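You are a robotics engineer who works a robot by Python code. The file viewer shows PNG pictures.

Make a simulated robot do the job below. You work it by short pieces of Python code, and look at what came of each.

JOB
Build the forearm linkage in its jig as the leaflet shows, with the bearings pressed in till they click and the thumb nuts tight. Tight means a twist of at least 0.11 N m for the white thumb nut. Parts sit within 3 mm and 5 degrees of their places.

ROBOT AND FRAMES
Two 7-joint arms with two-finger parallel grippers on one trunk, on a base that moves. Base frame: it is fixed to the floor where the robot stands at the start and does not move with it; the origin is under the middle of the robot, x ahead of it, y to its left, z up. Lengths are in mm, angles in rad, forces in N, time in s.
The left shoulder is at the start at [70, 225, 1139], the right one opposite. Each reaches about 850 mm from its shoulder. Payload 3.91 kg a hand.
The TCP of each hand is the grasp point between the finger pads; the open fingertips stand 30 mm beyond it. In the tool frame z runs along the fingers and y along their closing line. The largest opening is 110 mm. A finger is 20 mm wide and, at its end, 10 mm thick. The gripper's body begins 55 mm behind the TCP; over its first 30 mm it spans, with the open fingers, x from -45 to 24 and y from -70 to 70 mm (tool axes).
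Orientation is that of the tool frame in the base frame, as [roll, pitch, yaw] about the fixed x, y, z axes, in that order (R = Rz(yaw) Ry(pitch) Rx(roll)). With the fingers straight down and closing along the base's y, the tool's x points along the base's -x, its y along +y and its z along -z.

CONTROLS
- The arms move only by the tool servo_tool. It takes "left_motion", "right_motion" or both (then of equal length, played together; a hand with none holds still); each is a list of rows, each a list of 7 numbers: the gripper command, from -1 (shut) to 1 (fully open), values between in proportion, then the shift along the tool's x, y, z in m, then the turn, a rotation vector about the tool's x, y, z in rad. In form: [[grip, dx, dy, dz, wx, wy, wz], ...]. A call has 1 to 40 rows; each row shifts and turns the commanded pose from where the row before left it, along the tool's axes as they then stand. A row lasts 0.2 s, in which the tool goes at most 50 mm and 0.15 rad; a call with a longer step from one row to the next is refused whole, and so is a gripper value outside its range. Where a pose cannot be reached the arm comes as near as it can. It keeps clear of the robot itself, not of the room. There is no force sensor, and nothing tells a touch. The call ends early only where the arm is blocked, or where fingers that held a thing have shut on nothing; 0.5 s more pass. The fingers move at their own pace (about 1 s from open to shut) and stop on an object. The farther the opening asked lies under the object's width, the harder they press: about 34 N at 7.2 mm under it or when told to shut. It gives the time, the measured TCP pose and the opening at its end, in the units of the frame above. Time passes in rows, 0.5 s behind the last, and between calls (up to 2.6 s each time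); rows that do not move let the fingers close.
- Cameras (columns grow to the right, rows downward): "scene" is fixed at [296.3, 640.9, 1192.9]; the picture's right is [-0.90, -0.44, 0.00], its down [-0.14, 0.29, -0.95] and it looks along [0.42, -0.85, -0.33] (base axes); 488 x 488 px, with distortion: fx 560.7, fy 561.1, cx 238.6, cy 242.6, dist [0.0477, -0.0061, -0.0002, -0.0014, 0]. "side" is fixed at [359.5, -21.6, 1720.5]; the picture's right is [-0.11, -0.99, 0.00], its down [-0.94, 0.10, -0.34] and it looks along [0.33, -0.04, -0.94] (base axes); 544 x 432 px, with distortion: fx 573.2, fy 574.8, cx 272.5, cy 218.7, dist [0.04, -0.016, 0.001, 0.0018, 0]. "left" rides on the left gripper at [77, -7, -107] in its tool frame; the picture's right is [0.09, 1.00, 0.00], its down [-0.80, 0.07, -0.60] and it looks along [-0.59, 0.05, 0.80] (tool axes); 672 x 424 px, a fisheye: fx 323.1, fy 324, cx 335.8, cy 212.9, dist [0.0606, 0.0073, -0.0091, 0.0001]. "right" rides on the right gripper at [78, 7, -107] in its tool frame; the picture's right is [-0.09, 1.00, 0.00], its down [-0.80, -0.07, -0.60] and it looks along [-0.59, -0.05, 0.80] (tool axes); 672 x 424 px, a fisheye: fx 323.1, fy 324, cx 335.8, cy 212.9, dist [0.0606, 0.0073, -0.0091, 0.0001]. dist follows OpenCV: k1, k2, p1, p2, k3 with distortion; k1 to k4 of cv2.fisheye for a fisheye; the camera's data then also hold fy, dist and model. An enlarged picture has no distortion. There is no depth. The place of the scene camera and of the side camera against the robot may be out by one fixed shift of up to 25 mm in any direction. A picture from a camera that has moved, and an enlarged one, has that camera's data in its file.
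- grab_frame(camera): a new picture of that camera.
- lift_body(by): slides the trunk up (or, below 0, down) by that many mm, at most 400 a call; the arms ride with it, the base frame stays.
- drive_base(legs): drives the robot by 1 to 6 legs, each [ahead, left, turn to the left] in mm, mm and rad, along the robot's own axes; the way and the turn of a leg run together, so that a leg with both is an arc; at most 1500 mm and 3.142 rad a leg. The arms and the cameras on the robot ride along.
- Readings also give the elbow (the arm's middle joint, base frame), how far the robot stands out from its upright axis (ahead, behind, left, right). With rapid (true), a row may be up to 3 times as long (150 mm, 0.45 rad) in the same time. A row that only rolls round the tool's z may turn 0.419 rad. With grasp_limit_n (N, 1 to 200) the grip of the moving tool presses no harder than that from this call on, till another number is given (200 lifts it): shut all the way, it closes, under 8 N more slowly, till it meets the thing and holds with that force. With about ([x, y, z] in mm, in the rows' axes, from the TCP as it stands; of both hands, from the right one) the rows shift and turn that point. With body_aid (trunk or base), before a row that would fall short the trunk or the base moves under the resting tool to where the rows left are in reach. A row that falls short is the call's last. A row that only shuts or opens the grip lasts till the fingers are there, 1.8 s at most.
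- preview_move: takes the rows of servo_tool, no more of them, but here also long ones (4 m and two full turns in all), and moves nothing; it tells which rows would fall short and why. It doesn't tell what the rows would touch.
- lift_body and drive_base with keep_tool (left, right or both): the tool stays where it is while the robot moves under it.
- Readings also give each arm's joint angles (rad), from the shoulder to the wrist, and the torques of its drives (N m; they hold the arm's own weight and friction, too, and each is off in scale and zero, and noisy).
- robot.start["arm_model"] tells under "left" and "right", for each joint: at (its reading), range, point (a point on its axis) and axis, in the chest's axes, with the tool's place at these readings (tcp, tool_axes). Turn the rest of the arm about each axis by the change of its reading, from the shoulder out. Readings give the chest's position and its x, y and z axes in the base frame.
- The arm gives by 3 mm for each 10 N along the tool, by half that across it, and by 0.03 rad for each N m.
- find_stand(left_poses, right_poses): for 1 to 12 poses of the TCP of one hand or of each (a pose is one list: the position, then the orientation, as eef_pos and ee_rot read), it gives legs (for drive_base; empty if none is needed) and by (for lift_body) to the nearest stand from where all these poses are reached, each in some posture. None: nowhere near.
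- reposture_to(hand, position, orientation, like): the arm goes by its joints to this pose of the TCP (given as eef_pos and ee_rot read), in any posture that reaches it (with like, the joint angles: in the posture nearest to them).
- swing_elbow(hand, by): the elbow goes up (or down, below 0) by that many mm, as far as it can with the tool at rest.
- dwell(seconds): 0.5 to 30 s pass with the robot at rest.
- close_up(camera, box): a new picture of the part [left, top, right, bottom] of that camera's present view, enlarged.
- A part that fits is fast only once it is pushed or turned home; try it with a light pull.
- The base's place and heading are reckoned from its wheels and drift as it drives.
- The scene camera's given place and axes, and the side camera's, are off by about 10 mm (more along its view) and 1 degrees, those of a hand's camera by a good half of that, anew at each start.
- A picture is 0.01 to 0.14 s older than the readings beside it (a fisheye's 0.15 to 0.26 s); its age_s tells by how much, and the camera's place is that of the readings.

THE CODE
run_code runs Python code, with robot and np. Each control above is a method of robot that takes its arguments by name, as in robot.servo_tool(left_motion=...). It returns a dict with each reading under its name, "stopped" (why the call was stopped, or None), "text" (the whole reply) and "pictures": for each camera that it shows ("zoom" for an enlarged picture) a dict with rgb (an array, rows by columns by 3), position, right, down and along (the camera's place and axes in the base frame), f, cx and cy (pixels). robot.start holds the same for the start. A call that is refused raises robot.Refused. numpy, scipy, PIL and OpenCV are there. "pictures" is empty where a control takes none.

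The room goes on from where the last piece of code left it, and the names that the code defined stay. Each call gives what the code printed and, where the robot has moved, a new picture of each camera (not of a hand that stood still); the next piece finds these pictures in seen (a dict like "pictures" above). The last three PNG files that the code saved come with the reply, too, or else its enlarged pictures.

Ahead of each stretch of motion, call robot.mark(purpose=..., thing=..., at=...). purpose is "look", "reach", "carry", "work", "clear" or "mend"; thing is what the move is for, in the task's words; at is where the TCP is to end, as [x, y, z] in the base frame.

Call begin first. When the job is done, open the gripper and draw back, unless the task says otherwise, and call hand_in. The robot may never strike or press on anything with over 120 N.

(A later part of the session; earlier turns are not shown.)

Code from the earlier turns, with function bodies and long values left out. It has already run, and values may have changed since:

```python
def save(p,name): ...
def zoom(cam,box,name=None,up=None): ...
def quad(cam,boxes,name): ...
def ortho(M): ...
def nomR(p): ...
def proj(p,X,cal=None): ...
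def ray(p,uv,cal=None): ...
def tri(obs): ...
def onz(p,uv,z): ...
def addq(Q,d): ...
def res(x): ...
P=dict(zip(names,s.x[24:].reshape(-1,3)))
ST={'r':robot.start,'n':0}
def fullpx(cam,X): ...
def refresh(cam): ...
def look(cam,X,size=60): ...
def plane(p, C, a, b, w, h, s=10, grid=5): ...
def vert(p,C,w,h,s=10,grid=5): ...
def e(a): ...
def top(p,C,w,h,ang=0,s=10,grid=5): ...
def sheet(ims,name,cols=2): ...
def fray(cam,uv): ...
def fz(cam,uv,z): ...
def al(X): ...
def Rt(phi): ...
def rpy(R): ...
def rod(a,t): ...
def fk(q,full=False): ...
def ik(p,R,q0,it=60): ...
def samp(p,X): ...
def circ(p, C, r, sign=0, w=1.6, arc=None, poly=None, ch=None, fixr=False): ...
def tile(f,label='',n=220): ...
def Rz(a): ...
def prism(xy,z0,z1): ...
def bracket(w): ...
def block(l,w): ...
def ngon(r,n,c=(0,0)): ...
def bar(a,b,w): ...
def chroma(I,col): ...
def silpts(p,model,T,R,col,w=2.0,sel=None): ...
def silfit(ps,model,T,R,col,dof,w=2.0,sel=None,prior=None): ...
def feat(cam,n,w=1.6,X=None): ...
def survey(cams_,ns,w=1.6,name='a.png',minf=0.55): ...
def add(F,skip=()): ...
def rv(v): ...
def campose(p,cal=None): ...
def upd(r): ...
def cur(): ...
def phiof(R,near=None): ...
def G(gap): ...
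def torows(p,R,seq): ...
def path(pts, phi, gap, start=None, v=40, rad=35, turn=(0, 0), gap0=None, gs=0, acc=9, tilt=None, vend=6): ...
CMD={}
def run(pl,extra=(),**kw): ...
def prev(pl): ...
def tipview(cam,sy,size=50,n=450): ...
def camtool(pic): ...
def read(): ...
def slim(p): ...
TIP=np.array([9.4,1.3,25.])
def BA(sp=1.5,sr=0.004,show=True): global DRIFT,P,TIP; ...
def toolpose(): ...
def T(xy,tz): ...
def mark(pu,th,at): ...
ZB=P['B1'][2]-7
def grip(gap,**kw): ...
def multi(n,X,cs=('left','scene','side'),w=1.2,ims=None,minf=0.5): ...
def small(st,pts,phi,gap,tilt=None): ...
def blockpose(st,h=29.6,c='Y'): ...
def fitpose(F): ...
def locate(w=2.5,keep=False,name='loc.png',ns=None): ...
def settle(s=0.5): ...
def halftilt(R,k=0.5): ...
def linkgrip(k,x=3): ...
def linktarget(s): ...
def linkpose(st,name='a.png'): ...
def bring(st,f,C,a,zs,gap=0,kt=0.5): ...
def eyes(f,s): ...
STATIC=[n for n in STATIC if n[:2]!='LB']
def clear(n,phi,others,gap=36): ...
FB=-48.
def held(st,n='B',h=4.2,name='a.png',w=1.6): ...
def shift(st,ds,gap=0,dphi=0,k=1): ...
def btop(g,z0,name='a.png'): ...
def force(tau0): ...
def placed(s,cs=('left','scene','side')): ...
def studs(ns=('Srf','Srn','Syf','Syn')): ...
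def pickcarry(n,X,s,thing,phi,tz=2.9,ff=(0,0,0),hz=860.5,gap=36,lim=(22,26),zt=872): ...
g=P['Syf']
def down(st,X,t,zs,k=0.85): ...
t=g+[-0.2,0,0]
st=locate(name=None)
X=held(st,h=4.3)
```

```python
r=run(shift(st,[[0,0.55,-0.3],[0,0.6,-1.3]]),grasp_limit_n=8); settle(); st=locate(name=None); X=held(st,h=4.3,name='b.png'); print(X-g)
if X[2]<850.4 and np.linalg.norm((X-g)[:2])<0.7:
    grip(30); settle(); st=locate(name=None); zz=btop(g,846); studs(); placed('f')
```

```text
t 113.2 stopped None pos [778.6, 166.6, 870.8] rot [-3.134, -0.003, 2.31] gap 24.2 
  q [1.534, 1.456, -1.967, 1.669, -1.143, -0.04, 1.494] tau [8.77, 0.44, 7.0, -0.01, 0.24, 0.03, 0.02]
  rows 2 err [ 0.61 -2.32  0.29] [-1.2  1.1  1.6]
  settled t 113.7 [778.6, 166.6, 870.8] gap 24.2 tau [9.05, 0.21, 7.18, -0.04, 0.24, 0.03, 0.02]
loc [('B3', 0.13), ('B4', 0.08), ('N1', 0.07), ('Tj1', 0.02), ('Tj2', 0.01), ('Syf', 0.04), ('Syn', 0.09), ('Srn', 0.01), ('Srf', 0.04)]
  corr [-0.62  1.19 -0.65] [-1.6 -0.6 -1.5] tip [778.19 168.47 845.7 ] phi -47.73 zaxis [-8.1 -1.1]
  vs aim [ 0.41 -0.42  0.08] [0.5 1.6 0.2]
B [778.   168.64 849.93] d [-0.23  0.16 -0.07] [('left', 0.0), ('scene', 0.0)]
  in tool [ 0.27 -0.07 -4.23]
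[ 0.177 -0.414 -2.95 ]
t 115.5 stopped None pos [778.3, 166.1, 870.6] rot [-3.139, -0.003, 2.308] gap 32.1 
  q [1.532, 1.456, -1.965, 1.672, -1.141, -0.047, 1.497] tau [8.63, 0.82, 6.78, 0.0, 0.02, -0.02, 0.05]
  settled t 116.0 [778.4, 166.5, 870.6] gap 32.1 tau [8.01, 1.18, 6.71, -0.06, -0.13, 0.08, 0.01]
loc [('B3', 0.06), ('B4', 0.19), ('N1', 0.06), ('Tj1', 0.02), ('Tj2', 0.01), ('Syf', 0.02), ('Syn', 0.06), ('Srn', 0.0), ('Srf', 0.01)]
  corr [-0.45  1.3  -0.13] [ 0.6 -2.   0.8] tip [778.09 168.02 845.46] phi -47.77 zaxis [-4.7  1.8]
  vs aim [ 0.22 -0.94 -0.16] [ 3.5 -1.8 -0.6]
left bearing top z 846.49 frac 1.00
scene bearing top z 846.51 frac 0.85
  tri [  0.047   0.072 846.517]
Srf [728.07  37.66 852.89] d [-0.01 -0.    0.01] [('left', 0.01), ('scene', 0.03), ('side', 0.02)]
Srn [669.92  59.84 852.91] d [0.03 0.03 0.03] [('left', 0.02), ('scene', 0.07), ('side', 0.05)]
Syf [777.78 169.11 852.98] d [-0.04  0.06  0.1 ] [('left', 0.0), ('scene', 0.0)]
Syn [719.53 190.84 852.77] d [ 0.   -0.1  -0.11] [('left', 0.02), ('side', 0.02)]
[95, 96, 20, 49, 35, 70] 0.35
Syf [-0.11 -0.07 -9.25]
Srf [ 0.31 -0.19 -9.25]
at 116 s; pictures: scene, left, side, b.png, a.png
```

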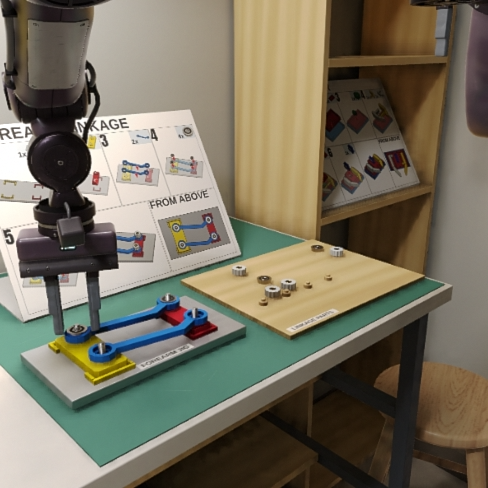

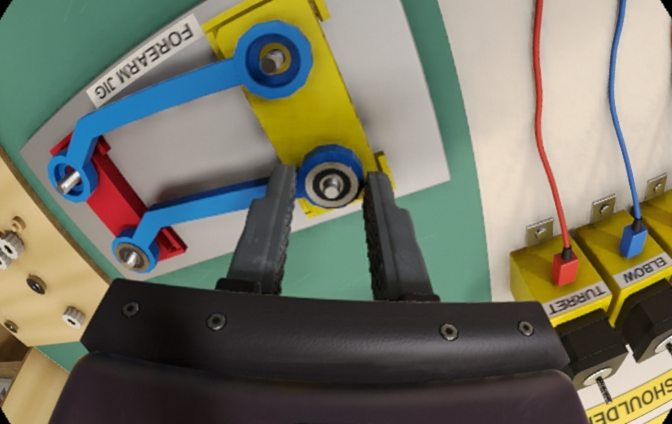

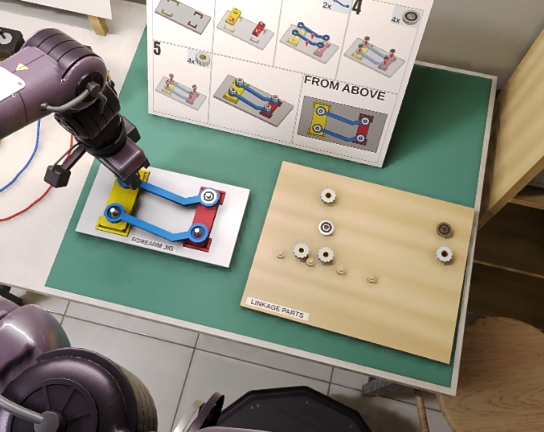

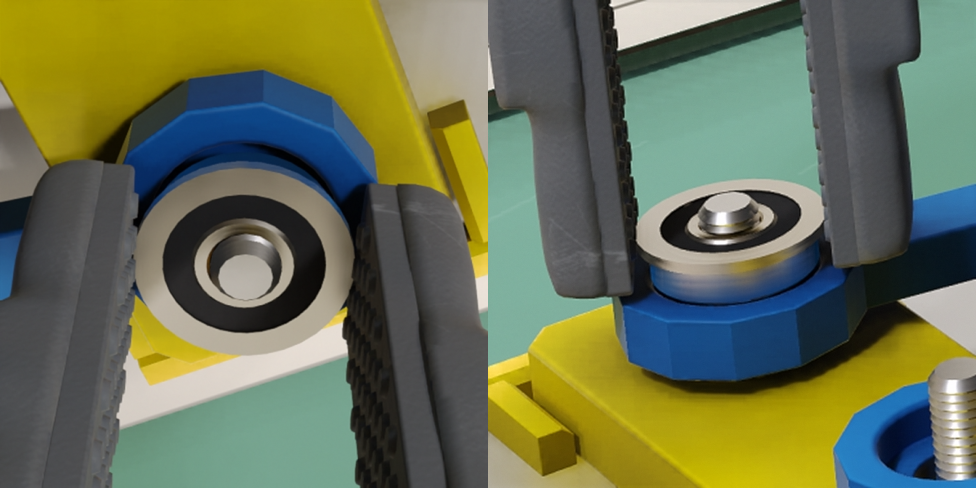

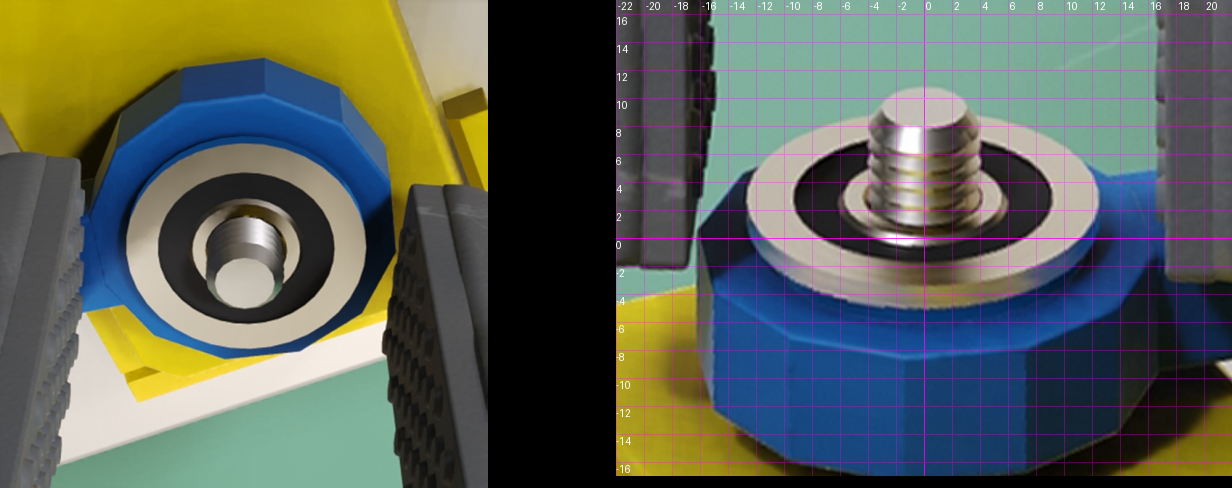

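```python
def press(st,g,thing):
    mark('work',thing,T(g,845.6)); p,R=st; ph=phiof(R); tau0=np.array(ST['r']['left_joint torques'])
    run(small(st,[T(g,850)],ph,ST['r']['left_finger_gap'],halftilt(R,0.6)),grasp_limit_n=15); r=grip(14.5); tau0=(tau0+np.array(r['left_joint torques']))/2
    if r['left_finger_gap']>19: print('fingers stopped'); return None
    run(small((CMD['p'],CMD['R']),[T(g,z) for z in(847.5,845.5,843,840,837.5)],ph,14.5,halftilt(CMD['R'],1))); settle(); force(tau0)
    CP=(CMD['p'],CMD['R']); s=locate(name=None); btop(g,846,'b.png'); return CP,s
CP,st=press(st,g,'second bearing')
```

```text
t 116.8 stopped None pos [777.8, 164.7, 875.8] rot [-3.136, -0.005, 2.307] gap 32.1 
  q [1.541, 1.464, -1.957, 1.679, -1.161, -0.044, 1.496] tau [8.68, 0.15, 7.07, -0.15, -0.1, 0.07, -0.01]
  rows 1 err [-0.02 -4.35  0.91] [-1.1  4.7 -0.9]
t 119.3 stopped None pos [776.5, 165.8, 875.9] rot [-3.138, 0.002, 2.31] gap 14.5 
  q [1.536, 1.47, -1.953, 1.682, -1.152, -0.047, 1.494] tau [8.36, 1.35, 6.78, -0.03, -0.01, 0.0, 0.0]
t 120.6 stopped None pos [776.5, 165.4, 871.0] rot [-3.141, 0.003, 2.309] gap 14.5 
  q [1.518, 1.457, -1.957, 1.665, -1.131, -0.045, 1.489] tau [3.48, -0.94, 2.84, 0.03, 0.92, 0.25, 0.04]
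  rows 5 err [-1.32 -3.65  8.61] [-3.7 -4.4  1.1]
  settled t 121.1 [776.6, 165.3, 871.0] gap 14.5 tau [4.42, -1.08, 2.71, 0.11, 0.82, 0.17, 0.06]
  Fz -13.3 F3 [  4.6  -1.8 -19.4] Jz [ 0.31  0.01  0.28  0.01  0.    0.   -0.  ] dt [-3.765 -2.345 -4.035  0.155  0.89   0.13   0.055]
loc [('B3', 0.08), ('B4', 0.06), ('N1', 0.03), ('Tj1', 0.01), ('Tj2', 0.01), ('Syf', 0.04), ('Syn', 0.01), ('Srn', 0.03), ('Srf', 0.04)]
  corr [-0.2  1.6 -0.7] [-0.5 -0.4 -0.6] tip [777.95 169.12 845.46] phi -47.72 zaxis [ 0.3 -1.6]
  vs aim [0.12 0.11 7.96] [-2.7 -3.1  0.9]
left bearing top z 845.03 frac 0.62
scene bearing top z 845.14 frac 0.54
  tri [ -0.188  -0.048 845.19 ]
at 121 s; pictures: scene, left, side, b.png
```

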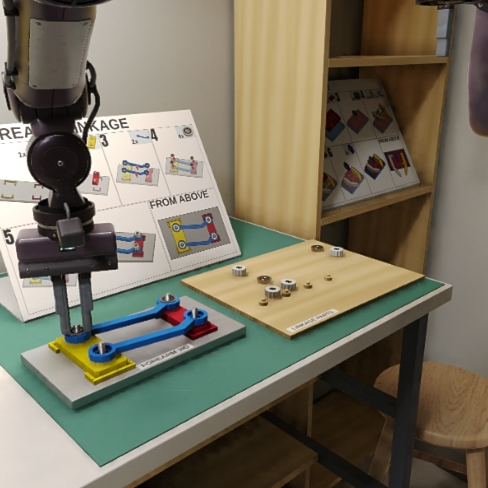

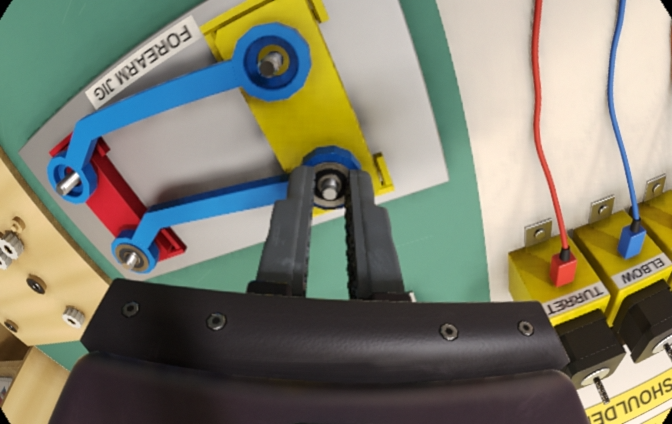

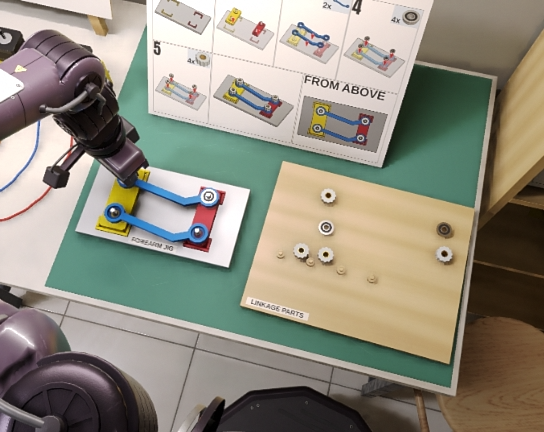

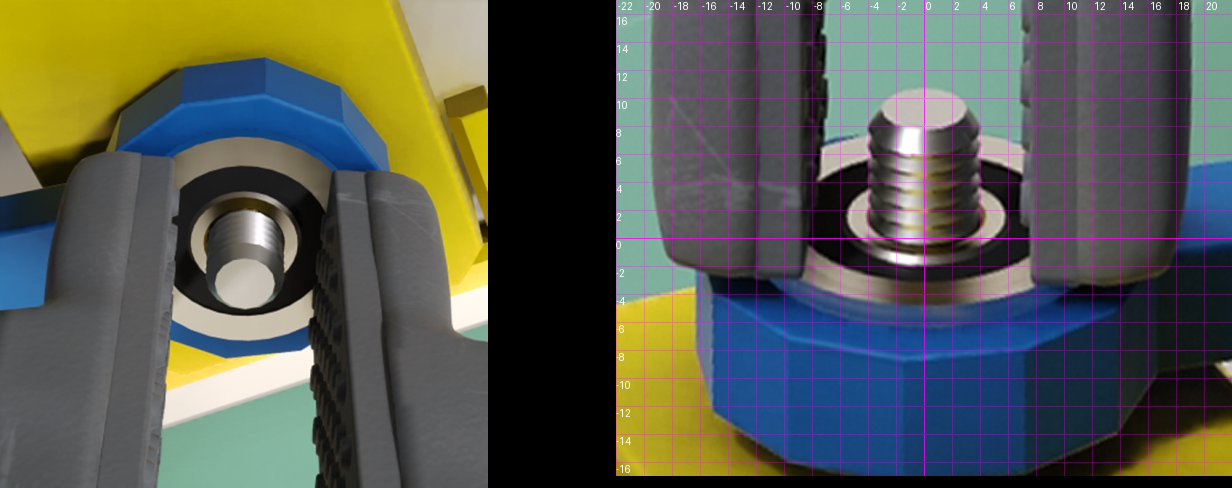

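```python
def bcheck(ss,name='a.png'):
    ims=[]
    for s in ss:
        X=multi('B',np.r_[P[s][:2],845.2],cs=('scene','side','left'),w=1.5); ims.append(vert(look('scene',np.r_[P[s][:2],845],70),np.r_[P[s][:2],843.6],44,34,12,2))
    sheet(ims,name,2)
def goover(start,n,thing,phi,ff=(0,0,0),gap=36,hz=14,gap0=None,gs=25,zt=872,t0=25):
    mark('reach',thing,T(P[n],ZB+3)); t=P[n]+np.array(ff)
    pl=path([T(start[0],zt),T(t,zt),T(t,ZB+hz)],phi,gap,start=start,turn=(t0,20),vend=3,rad=16,gap0=gap0,gs=gs); prev(pl)
    run(pl); settle(); ST['st']=locate(); return multi(n,P[n])
X=goover(CP,'B3','third bearing',-42,ff=(0.5,2.5,0),gap0=14.5,gs=14); studs(); bcheck(['Syf','Srf']); placed('n');
```

```text
14 every row is in reach
t 125.1 stopped None pos [662.2, -146.4, 854.7] rot [3.141, 0.004, 2.406] gap 36.6 
  q [1.478, 0.632, -1.932, 1.723, -1.166, -0.14, 2.463] tau [14.21, 0.04, 6.69, 0.46, 0.09, -0.01, -0.01]
  rows 14 err [-0.12 -0.86  2.2 ] [-2.2 -3.4 -2.6]
  settled t 125.6 [662.2, -146.8, 854.4] gap 36.6 tau [14.69, -0.1, 6.83, 0.88, -0.01, 0.01, 0.04]
loc [('B3', 0.02), ('N1', 0.02), ('N3', 0.02), ('N4', 0.01), ('N2b', 0.03)]
  corr [-0.19  0.42 -0.19] [-0.9 -0.9 -0.2] tip [ 661.88 -145.72  828.25] phi -42.33 zaxis [ 0.5 -1.1]
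  vs aim [-0.46 -0.16  0.64] [-1.1 -0.5 -5.7]
B3 [ 661.77 -148.03  820.63] d [-0.05  0.01  0.01] [('left', 0.01), ('scene', 0.06), ('side', 0.07)]
Srf [728.07  37.66 852.89] d [ 0.01 -0.    0.01] [('scene', 0.03), ('side', 0.03)]
Srn [669.95  59.83 852.89] d [ 0.02 -0.01  0.01] [('scene', 0.06), ('side', 0.06)]
Syf single scene [777.93 168.97 852.88] [ 0.16 -0.15  0.  ]
Syn single scene [719.66 190.79 852.88] [ 0.13 -0.05  0.  ]
B [777.72 168.98 845.37] d [-0.06 -0.13  0.17] [('scene', 0.02), ('side', 0.02)]
B [728.41  37.3  845.29] d [ 0.33 -0.36  0.09] [('scene', 0.0), ('side', 0.0)]
[22, 50, 73, 68] 0.27
Syn [-0.26 -0.03 -9.2 ]
Srn [-0.99 -0.2  -9.2 ]
at 126 s; pictures: scene, left, side, loc.png, a.png
```

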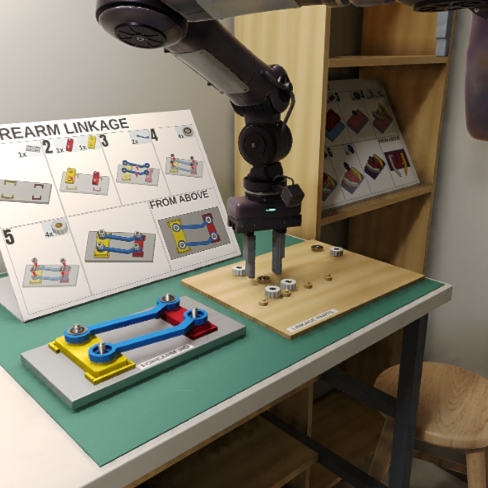

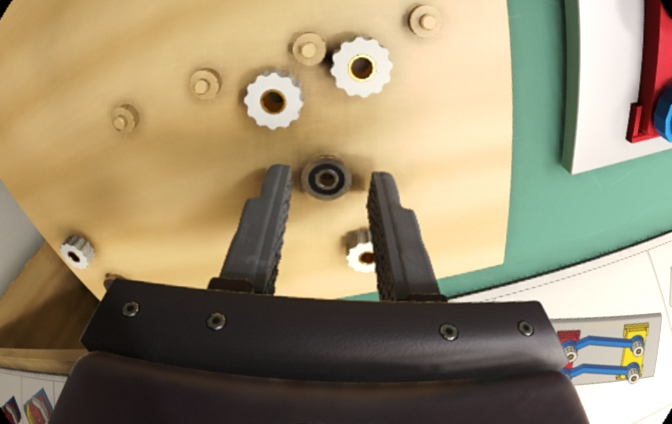

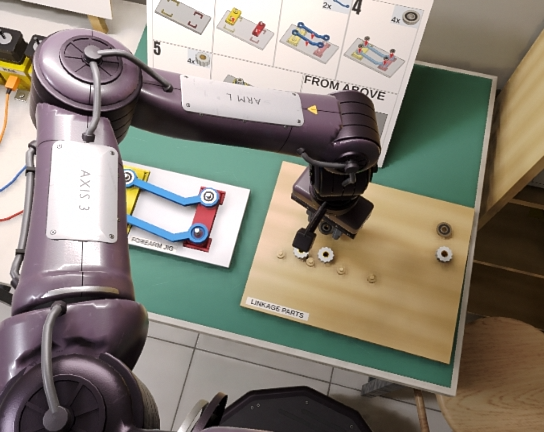

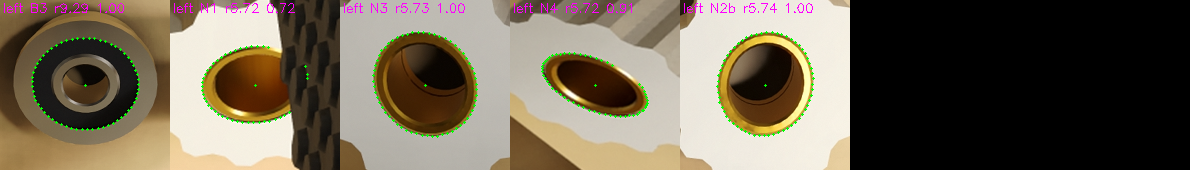

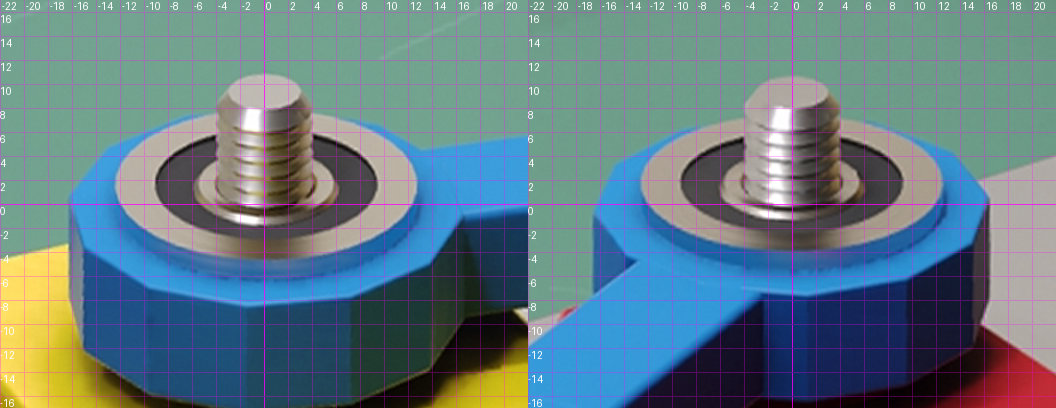

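```python
st=pickcarry('B3',X,'Syn','third bearing',-45,ff=(0,-2.0,0)); g=P['Syn']
if st:
    X=held(st); print(X-g)
    st=down(st,X,g,(862.5,860.7)); X=held(st); print(X-g)
```

```text
t 126.7 stopped None pos [661.4, -150.3, 842.2] rot [3.141, 0.004, 2.404] gap 36.6 
  q [1.454, 0.613, -1.937, 1.689, -1.145, -0.152, 2.449] tau [14.32, -0.07, 6.64, 0.61, 0.12, 0.08, -0.02]
  rows 3 err [-0.37 -2.27  0.8 ] [-1.7 -3.1  1.2]
t 128.1 stopped None pos [661.6, -150.1, 841.8] rot [-3.141, -0.002, 2.413] gap 24.1 
  q [1.45, 0.611, -1.936, 1.684, -1.15, -0.147, 2.456] tau [14.46, 0.06, 6.89, 0.56, -0.11, 0.04, 0.07]
t 131.9 stopped None pos [718.6, 187.2, 887.0] rot [-3.14, 0.001, 2.363] gap 24.1 
  q [1.536, 1.677, -1.932, 1.915, -1.192, -0.127, 1.559] tau [5.86, 0.25, 6.85, 0.55, -0.1, -0.03, 0.07]
  rows 14 err [-0.93 -1.64  1.61] [-1.8  0.4  6.8]
  settled t 132.4 [718.7, 187.2, 887.0] gap 24.1 tau [5.51, 0.55, 6.63, 0.61, -0.02, -0.02, 0.04]
loc [('N3', 0.11), ('Tj1', 0.03), ('Tj2', 0.04), ('Tb1', 0.07), ('N2b', 0.09), ('Srn', 0.08)]
  corr [-1.02  1.85 -1.05] [-0.2 -0.3 -0.3] tip [718.49 190.29 860.07] phi -44.68 zaxis [-3. -1.]
  vs aim [-0.97  1.48 -0.43] [-1.   3.   5.6]
B [718.35 190.38 864.84] d [-0.15  0.08  0.57] [('left', 0.02), ('scene', 0.02)]
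  in tool [ 0.16 -0.05 -4.77]
[-1.18  -0.463 11.961]
t 133.2 stopped None pos [719.9, 187.6, 882.5] rot [-3.14, 0.001, 2.363] gap 24.1 
  q [1.527, 1.672, -1.939, 1.906, -1.176, -0.127, 1.553] tau [5.35, 0.33, 6.62, 0.39, 0.03, 0.04, 0.02]
  rows 2 err [ 0.33 -3.11  1.68] [-0.8 -2.6  1.2]
  settled t 133.7 [719.9, 187.6, 882.5] gap 24.1 tau [5.79, 0.63, 6.74, 0.7, -0.06, -0.01, 0.04]
loc [('N3', 0.12), ('Tj1', 0.03), ('Tj2', 0.03), ('N2b', 0.01), ('Srn', 0.04)]
  corr [ 0.72  1.41 -0.65] [-1.5 -0.4 -0.7] tip [719.12 191.38 855.6 ] phi -44.64 zaxis [-4.1 -1.1]
  vs aim [-0.35  0.69 -0.32] [-0.   1.1  0.6]
B [718.89 191.54 860.56] d [-0.25  0.15  0.75] [('left', 0.0), ('scene', 0.0)]
  in tool [ 0.28 -0.07 -4.95]
[-0.647  0.693  7.679]
at 134 s; pictures: scene, left, side, loc.png, a.png
```

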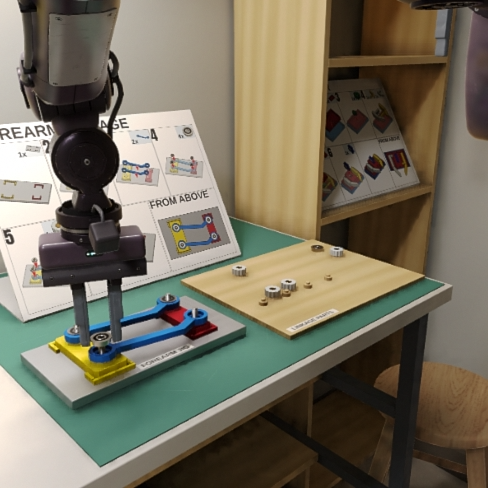

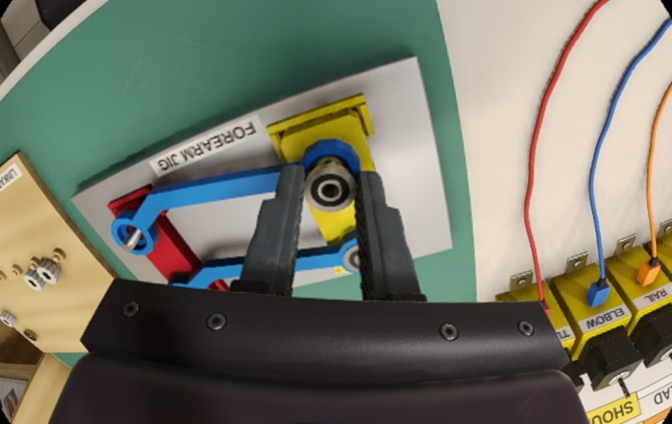

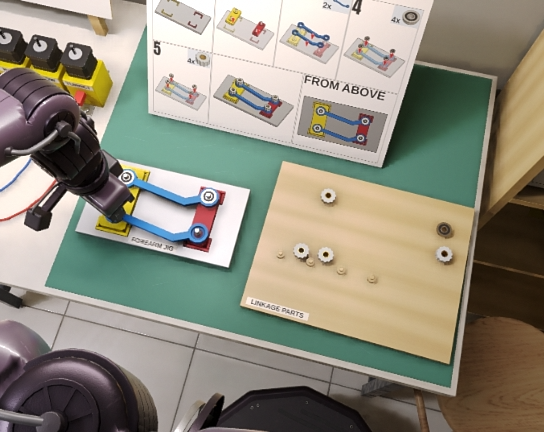

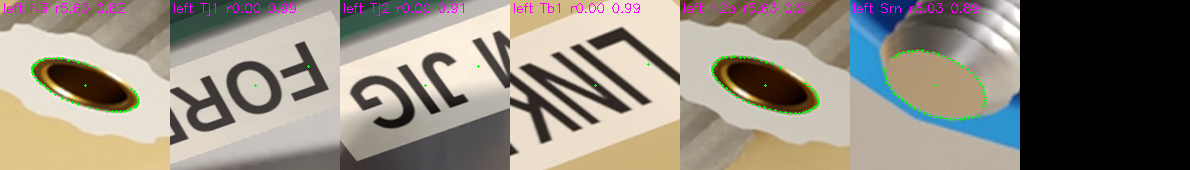

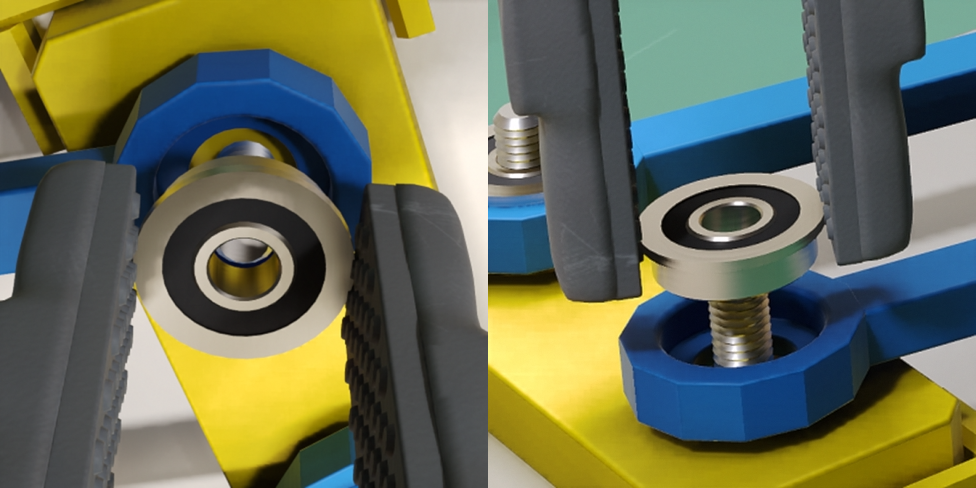

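```python
st=down(st,X,g,(859.8,858,855,852.5,851),0.75); X=held(st,h=4.8); print(X-g); multi('Syn',g)
if abs(X[2]-851)<0.8 and np.linalg.norm((X-g)[:2])<0.8:
    d=(g-X)*0.7; r=run(shift(st,[[d[0],d[1],850.05-X[2]]]),grasp_limit_n=8); settle(); st=locate(name=None); X=held(st,h=4.8,name='b.png'); print(X-g)
```

```text
t 134.9 stopped None pos [718.3, 188.5, 873.3] rot [3.141, 0.001, 2.363] gap 24.1 
  q [1.51, 1.655, -1.953, 1.894, -1.145, -0.134, 1.555] tau [5.35, 1.05, 6.34, 1.64, 0.23, 0.32, 0.02]
  rows 5 err [-1.41 -2.39  2.36] [ 0.8 -5.3  0.6]
  settled t 135.4 [718.2, 188.3, 873.4] gap 24.1 tau [5.69, 0.96, 6.37, 1.47, 0.01, 0.46, 0.04]
loc [('N3', 0.06), ('Tj1', 0.03), ('Tj2', 0.02), ('Syn', 0.34), ('N2b', 0.03), ('Srn', 0.05)]
  corr [-1.44  2.51 -0.16] [ 0.8  0.4 -0. ] tip [719.18 190.42 846.8 ] phi -44.65 zaxis [-2.4  0.8]
  vs aim [-0.47 -0.48  0.76] [ 1.9 -1.8 -0.2]
B single left [719.06 190.5  851.6 ] [-0.13  0.08  0.  ]
  in tool [ 0.15 -0.04 -4.8 ]
[-0.475 -0.343 -1.275]
Syn [719.12 190.89 853.12] d [-0.41  0.05  0.24] [('left', 0.03), ('scene', 0.03)]
t 136.1 stopped None pos [719.3, 188.0, 870.6] rot [3.141, -0.001, 2.363] gap 24.3 
  q [1.506, 1.649, -1.957, 1.888, -1.138, -0.133, 1.553] tau [5.85, 0.13, 6.72, 0.95, 0.25, 0.28, 0.0]
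  rows 1 err [-0.27 -2.64  0.46] [ 0.3 -2.1  0.7]
  settled t 136.6 [719.3, 188.0, 870.6] gap 24.3 tau [6.28, 0.12, 6.83, 1.03, 0.34, 0.17, 0.02]
loc [('N3', 0.04), ('Tj1', 0.04), ('Tj2', 0.07), ('Syn', 0.32), ('N2b', 0.12), ('Srn', 0.09)]
  corr [-0.08  1.84 -0.73] [ 0.1 -0.1  0.9] tip [719.27 190.52 844.83] phi -44.67 zaxis [-3.6  1.5]
  vs aim [-0.21 -0.16 -0.42] [ 0.6  1.2 -0.3]
B single left [719.06 190.47 849.63] [-0.23 -0.05  0.  ]
  in tool [ 0.13 -0.19 -4.8 ]
[-0.47  -0.374 -3.25 ]
at 137 s; pictures: scene, left, side, a.png, b.png
```

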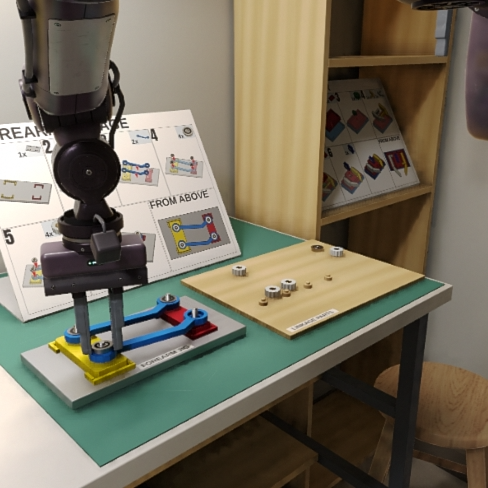

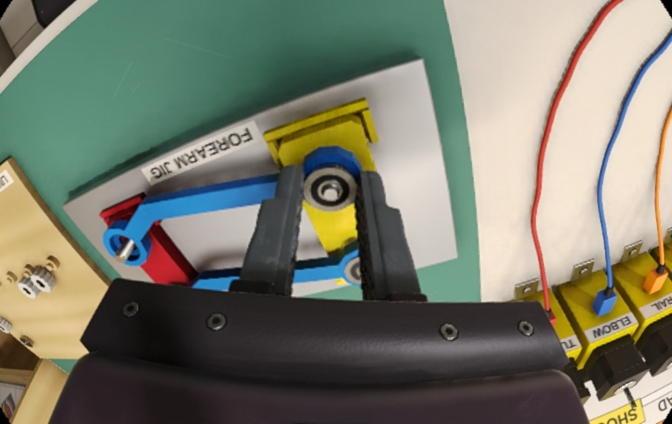

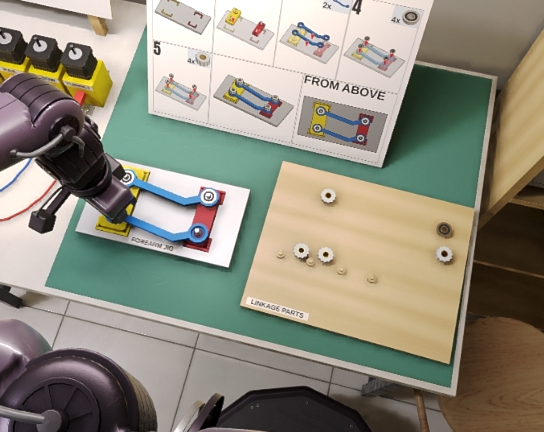

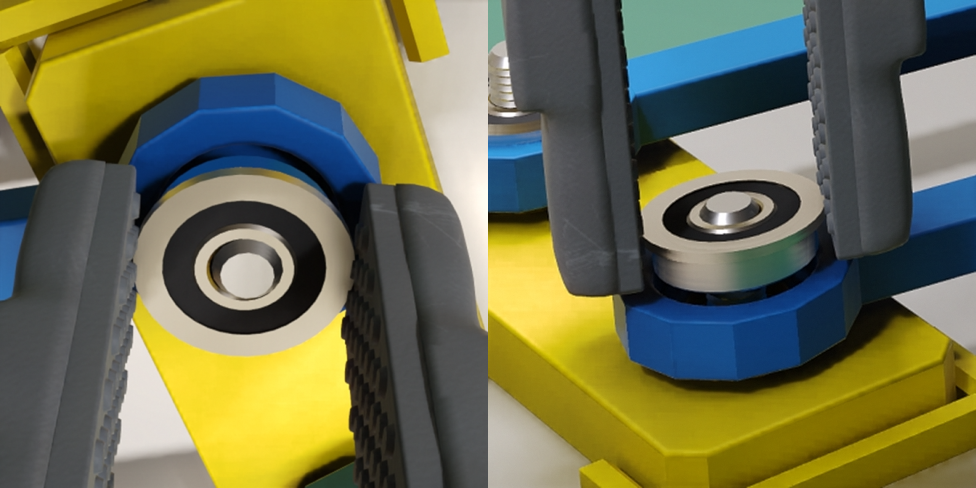

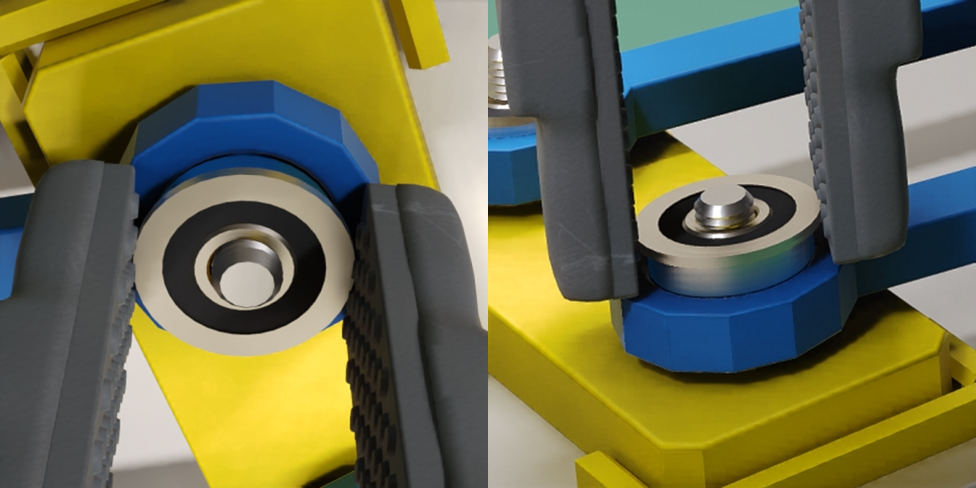

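```python
r=run(shift(st,[[0.15,0.25,0.4]],gap=30)); settle(1.0)
st=locate(name=None); zz=btop(g,846); studs(); placed('n');
```

```text
t 137.6 stopped None pos [718.8, 186.5, 869.9] rot [-3.14, -0.001, 2.363] gap 30.3 
  q [1.506, 1.648, -1.957, 1.887, -1.14, -0.131, 1.553] tau [5.63, 1.58, 6.41, 0.64, 0.02, 0.0, 0.01]
  rows 1 err [-0.71 -4.24 -0.22] [-1.9 -1.7  1. ]
  settled t 138.6 [718.6, 186.9, 869.9] gap 30.3 tau [5.98, 1.2, 6.44, 0.65, -0.03, 0.01, 0.01]
loc [('N3', 0.08), ('Tj1', 0.01), ('Tj2', 0.03), ('Syn', 0.07), ('N2b', 0.05), ('Srn', 0.1)]
  corr [-0.24  1.91 -0.88] [-0.1 -0.4 -1.1] tip [719.62 190.37 844.81] phi -44.65 zaxis [-5.1  1.1]
  vs aim [ 0.23 -0.4  -0.42] [-0.4  1.5  0.3]
left bearing top z 846.20 frac 1.00
scene bearing top z 846.46 frac 0.88
  tri [ -0.333  -0.049 846.558]
Srf [728.07  37.65 852.9 ] d [-0.   -0.    0.02] [('scene', 0.03), ('side', 0.03)]
Srn [669.95  59.8  852.91] d [ 0.   -0.02  0.03] [('left', 0.04), ('scene', 0.03), ('side', 0.07)]
Syf none
Syn [719.43 190.92 852.97] d [-0.1   0.07  0.09] [('left', 0.0), ('scene', 0.0)]
[84, 95, 11, 74, 30, 71] 0.28
Syn [-0.29 -0.05 -9.24]
Srn [-0.92 -0.2  -9.24]
at 139 s; pictures: scene, left, side, a.png
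```

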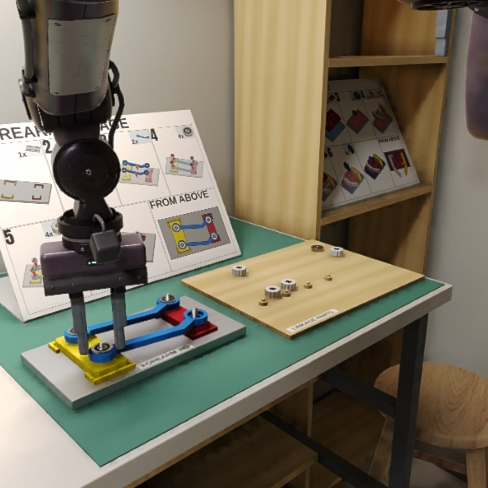

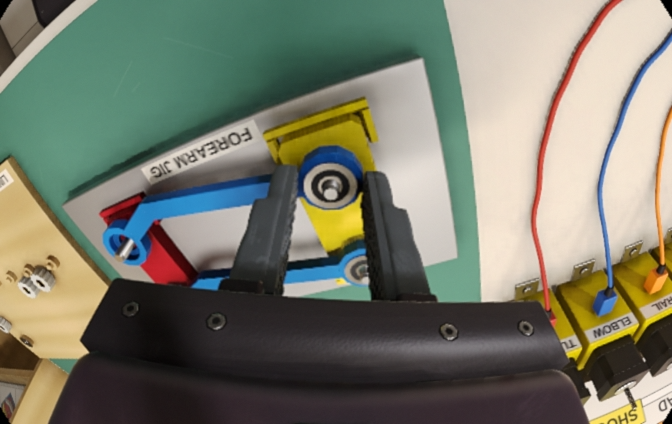

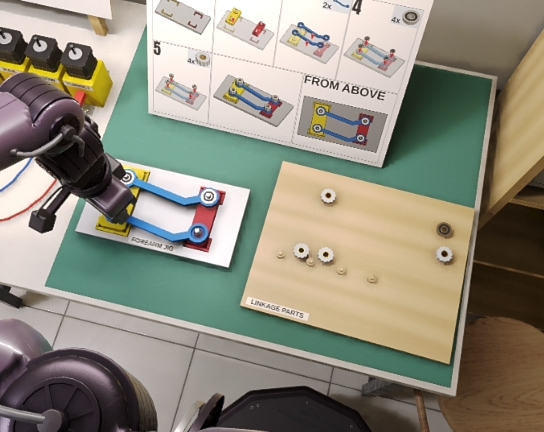

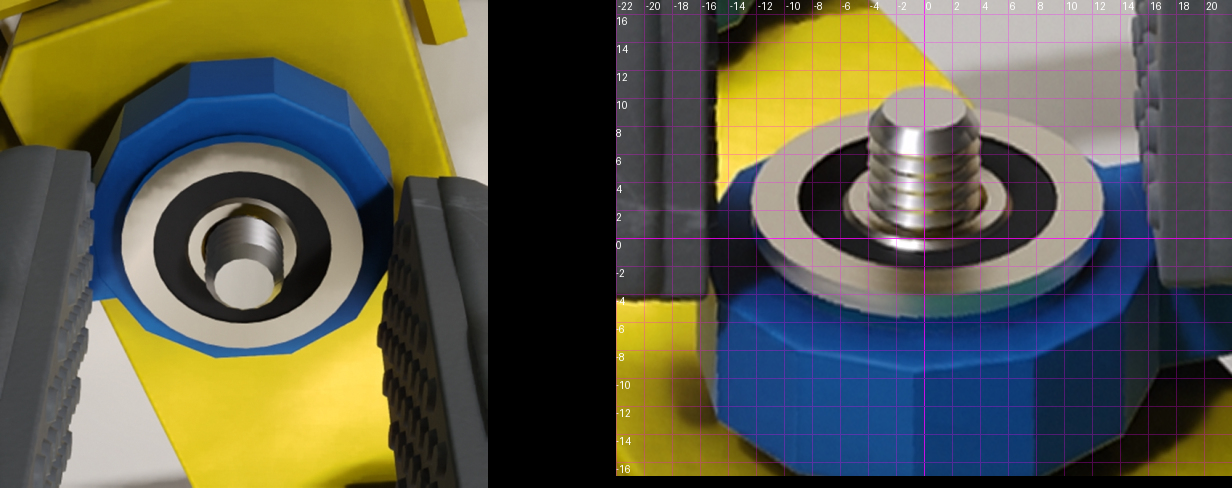

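```python
g=P['Syn']; CP,st=press(st,g,'third bearing')
if (st[0]+st[1][:,2]*TIP[2])[2]<846.0:
    X=goover(CP,'B4','fourth bearing',-45,ff=(1,1,0),gap0=14.5,gs=14); studs(); bcheck(['Syn']); f=placed('n')
```

```text
t 139.0 stopped None pos [718.7, 188.3, 876.5] rot [-3.14, -0.001, 2.363] gap 30.3 
  q [1.511, 1.66, -1.944, 1.895, -1.157, -0.129, 1.553] tau [5.85, 0.79, 6.47, 0.57, -0.04, 0.01, 0.06]
  rows 1 err [-0.73 -2.62  1.61] [-1.1 -1.2  0.7]
t 140.2 stopped None pos [720.1, 188.3, 876.4] rot [-3.14, 0.007, 2.365] gap 14.5 
  q [1.511, 1.667, -1.943, 1.897, -1.148, -0.129, 1.546] tau [5.76, 0.99, 6.52, 0.65, -0.05, -0.01, 0.05]
t 141.5 stopped None pos [719.5, 188.9, 871.9] rot [3.14, 0.006, 2.363] gap 14.6 
  q [1.496, 1.651, -1.95, 1.881, -1.126, -0.131, 1.545] tau [2.02, -0.4, 2.34, 0.49, 0.63, 0.5, 0.06]
  rows 5 err [ 0.07 -2.02  9.51] [-3.7 -8.4  0.7]
  settled t 142.0 [719.6, 188.9, 871.9] gap 14.6 tau [2.38, -0.37, 2.31, 0.69, 0.83, 0.33, 0.05]
  Fz -14.8 F3 [  2.8  -1.9 -19. ] Jz [ 0.25  0.02  0.27  0.03  0.   -0.   -0.  ] dt [-3.49  -1.465 -4.17   0.04   0.87   0.33   0.02 ]
loc [('N3', 0.06), ('Tj1', 0.05), ('Tj2', 0.03), ('Syn', 0.01), ('N2b', 0.04), ('Srn', 0.02)]
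  corr [-0.82  1.49 -0.98] [-1.1 -0.1 -0.8] tip [719.71 191.22 845.44] phi -44.66 zaxis [ 3.8 -2.8]
  vs aim [0.19 0.38 7.94] [-3.4 -6.8 -0.1]
left bearing top z 845.09 frac 0.62
scene bearing top z 845.16 frac 0.50
  tri [ -0.227  -0.173 845.178]
19 every row is in reach
t 146.9 stopped None pos [636.6, -340.0, 854.3] rot [3.139, 0.006, 2.356] gap 36.6 
  q [1.435, -0.023, -1.892, 1.016, -1.222, 0.038, 2.407] tau [17.55, -0.74, 6.0, -0.44, -0.09, 0.07, 0.03]
  rows 19 err [-0.59 -2.44  1.8 ] [-2.4 -6.1 -0.2]
  settled t 147.4 [636.6, -340.1, 854.4] gap 36.6 tau [17.35, -1.28, 5.85, -0.52, -0.01, -0.01, 0.03]
loc [('B4', 0.01), ('N4', 0.01)]
  corr [-0.38  0.72 -0.61] [-0.  -0.1 -1.1] tip [ 636.64 -339.44  829.59] phi -45.10 zaxis [ 5.9 -3.8]
  vs aim [-0.69 -1.79  1.98] [-3.8 -5.9 -1.8]
B4 [ 636.16 -338.55  820.59] d [-0.03  0.01 -0.04] [('left', 0.04), ('scene', 0.03), ('side', 0.02)]
Srf single scene [728.13  37.6  852.88] [ 0.06 -0.05  0.  ]
Srn single scene [670.04  59.79 852.88] [ 0.09 -0.02  0.  ]
Syf [777.82 169.02 852.91] d [ 0.04 -0.09  0.03] [('scene', 0.02), ('side', 0.02)]
Syn [719.49 190.85 852.91] d [ 0.06 -0.07  0.03] [('scene', 0.05), ('side', 0.05)]
B [719.27 190.64 845.29] d [-0.22 -0.21  0.09] [('scene', 0.04), ('side', 0.04)]
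[37, 77, 87] 0.2
Syn [-0.24 -0.21 -9.28]
Srn [-0.81 -0.43 -9.28]
at 147 s; pictures: scene, left, side, b.png, loc.png, a.png
```

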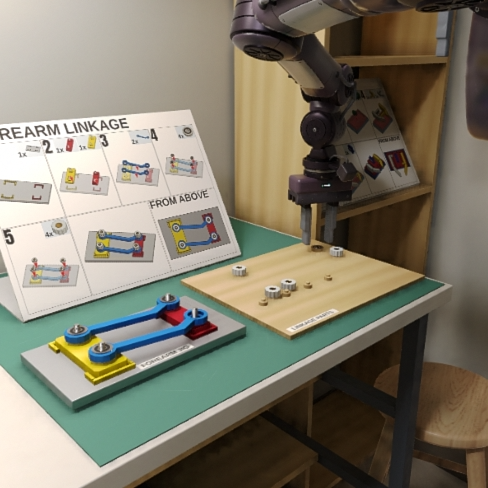

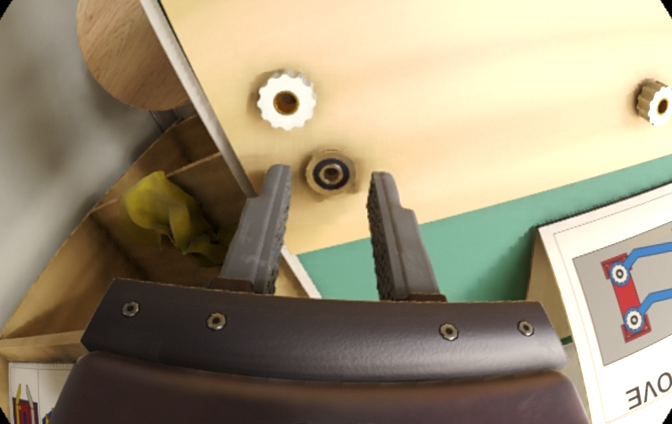

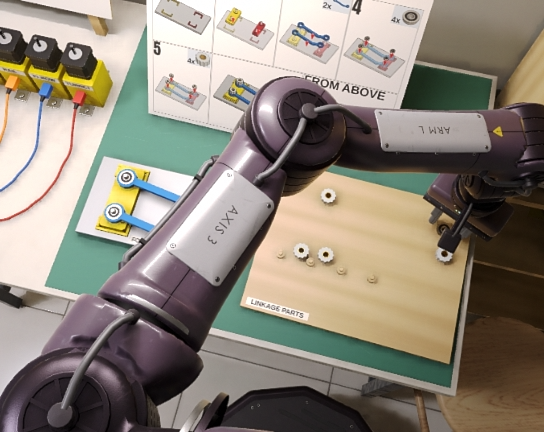

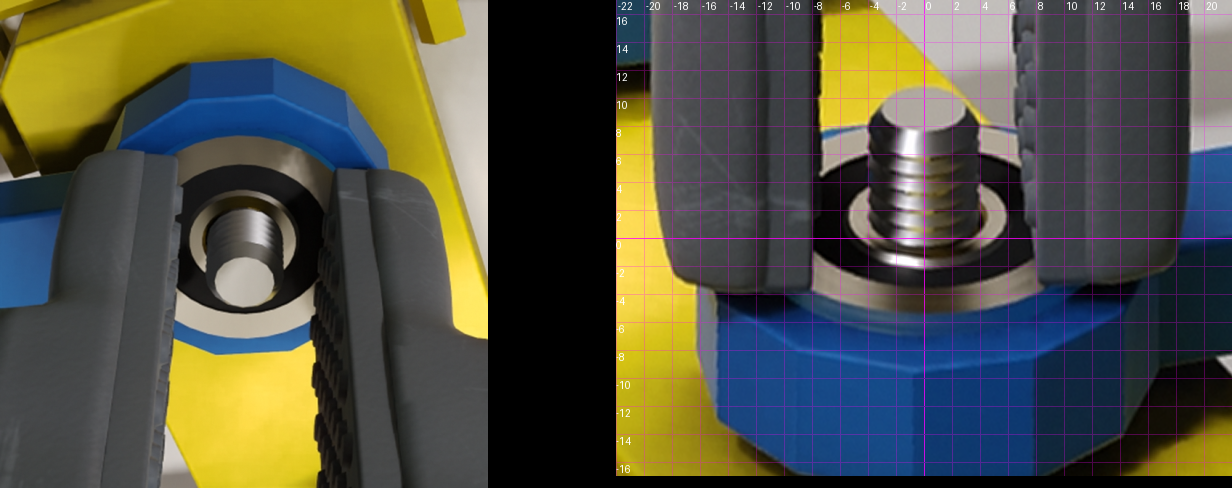

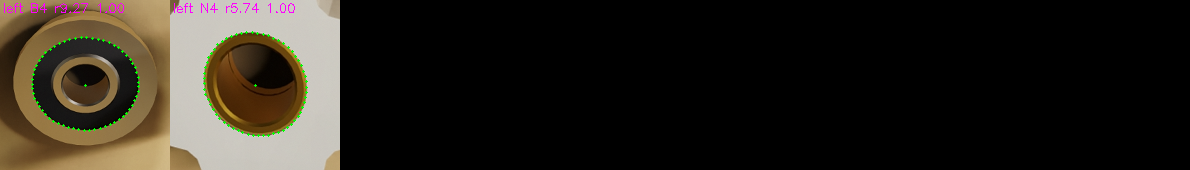

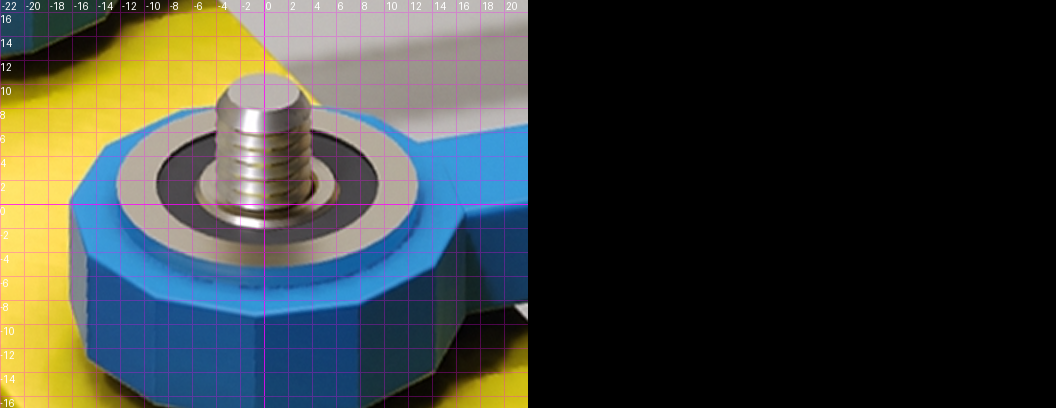

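```python
st=pickcarry('B4',X,'Srn','fourth bearing',-50,tz=3.3,ff=(0,-1.0,0)); g=P['Srn']; t=g+[-0.3,-0.15,0]
if st:
    X=held(st,h=3.8); print(X-g)
    st=down(st,X,t,(862,860.7)); X=held(st,h=3.8); print(X-g)
```

```text
t 148.3 stopped None pos [637.2, -339.0, 843.1] rot [3.139, 0.006, 2.356] gap 36.6 
  q [1.408, -0.03, -1.904, 0.993, -1.201, 0.03, 2.395] tau [17.49, -1.2, 5.54, -0.37, 0.06, -0.07, 0.02]
  rows 3 err [ 1.04 -0.45  1.3 ] [-0.5 -3.1  1.6]
t 150.0 stopped None pos [637.1, -339.5, 843.5] rot [3.136, 0.002, 2.355] gap 23.7 
  q [1.408, -0.038, -1.906, 0.981, -1.208, 0.037, 2.391] tau [17.75, -0.56, 6.03, -0.28, 0.02, 0.0, 0.05]
t 154.0 stopped None pos [670.4, 57.4, 885.8] rot [-3.138, -0.001, 2.276] gap 23.7 
  q [1.602, 1.363, -2.028, 2.103, -1.194, -0.206, 1.955] tau [8.27, -0.39, 6.21, 0.99, -0.06, 0.08, 0.04]
  rows 15 err [ 0.45 -1.4   0.41] [-1.6  3.4  7.1]
  settled t 154.5 [670.4, 57.5, 885.8] gap 23.7 tau [8.49, -0.11, 6.16, 1.15, -0.02, 0.01, 0.04]
loc [('N3', 0.06), ('N4', 0.07), ('Tj1', 0.05), ('Tj2', 0.08), ('Tb1', 0.01), ('Tb2', 0.04), ('Syf', 0.07), ('Syn', 0.02), ('N2b', 0.02)]
  corr [-0.06  1.67 -0.51] [ 0.5 -0.1  0.6] tip [669.66  60.43 860.15] phi -49.73 zaxis [-3.8 -0.6]
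  vs aim [-0.2   1.64 -0.35] [-0.6  3.8  4.7]
B [669.87  60.08 864.55] d [ 0.2  -0.35  0.6 ] [('left', 0.01), ('scene', 0.01)]
  in tool [-0.4  -0.08 -4.4 ]
[-0.077  0.277 11.668]
t 155.1 stopped None pos [669.6, 59.5, 883.1] rot [-3.139, -0.001, 2.275] gap 23.7 
  q [1.595, 1.36, -2.032, 2.096, -1.182, -0.209, 1.951] tau [8.26, 0.35, 6.11, 1.27, 0.05, -0.07, -0.01]
  rows 2 err [ 0.04 -0.58  1.91] [-0.3 -1.2  1.3]
  settled t 155.6 [669.6, 59.5, 883.3] gap 23.7 tau [8.9, 0.11, 6.09, 1.23, -0.05, 0.01, 0.04]
loc [('N3', 0.08), ('N4', 0.13), ('Tj1', 0.05), ('Tj2', 0.02), ('Tb1', 0.03), ('Tb2', 0.04), ('Syf', 0.05), ('Syn', 0.01), ('N2b', 0.06)]
  corr [-1.21  2.39 -0.55] [ 0.6 -0.  -1.1] tip [669.52  60.54 856.78] phi -49.74 zaxis [-4.4 -0.6]
  vs aim [0.07 0.47 0.48] [-0.   0.5 -0.1]
B [669.68  60.25 861.32] d [ 0.14 -0.29  0.74] [('left', 0.01), ('scene', 0.01)]
  in tool [-0.31 -0.08 -4.54]
[-0.272  0.446  8.441]
at 156 s; pictures: scene, left, side, loc.png, a.png
```

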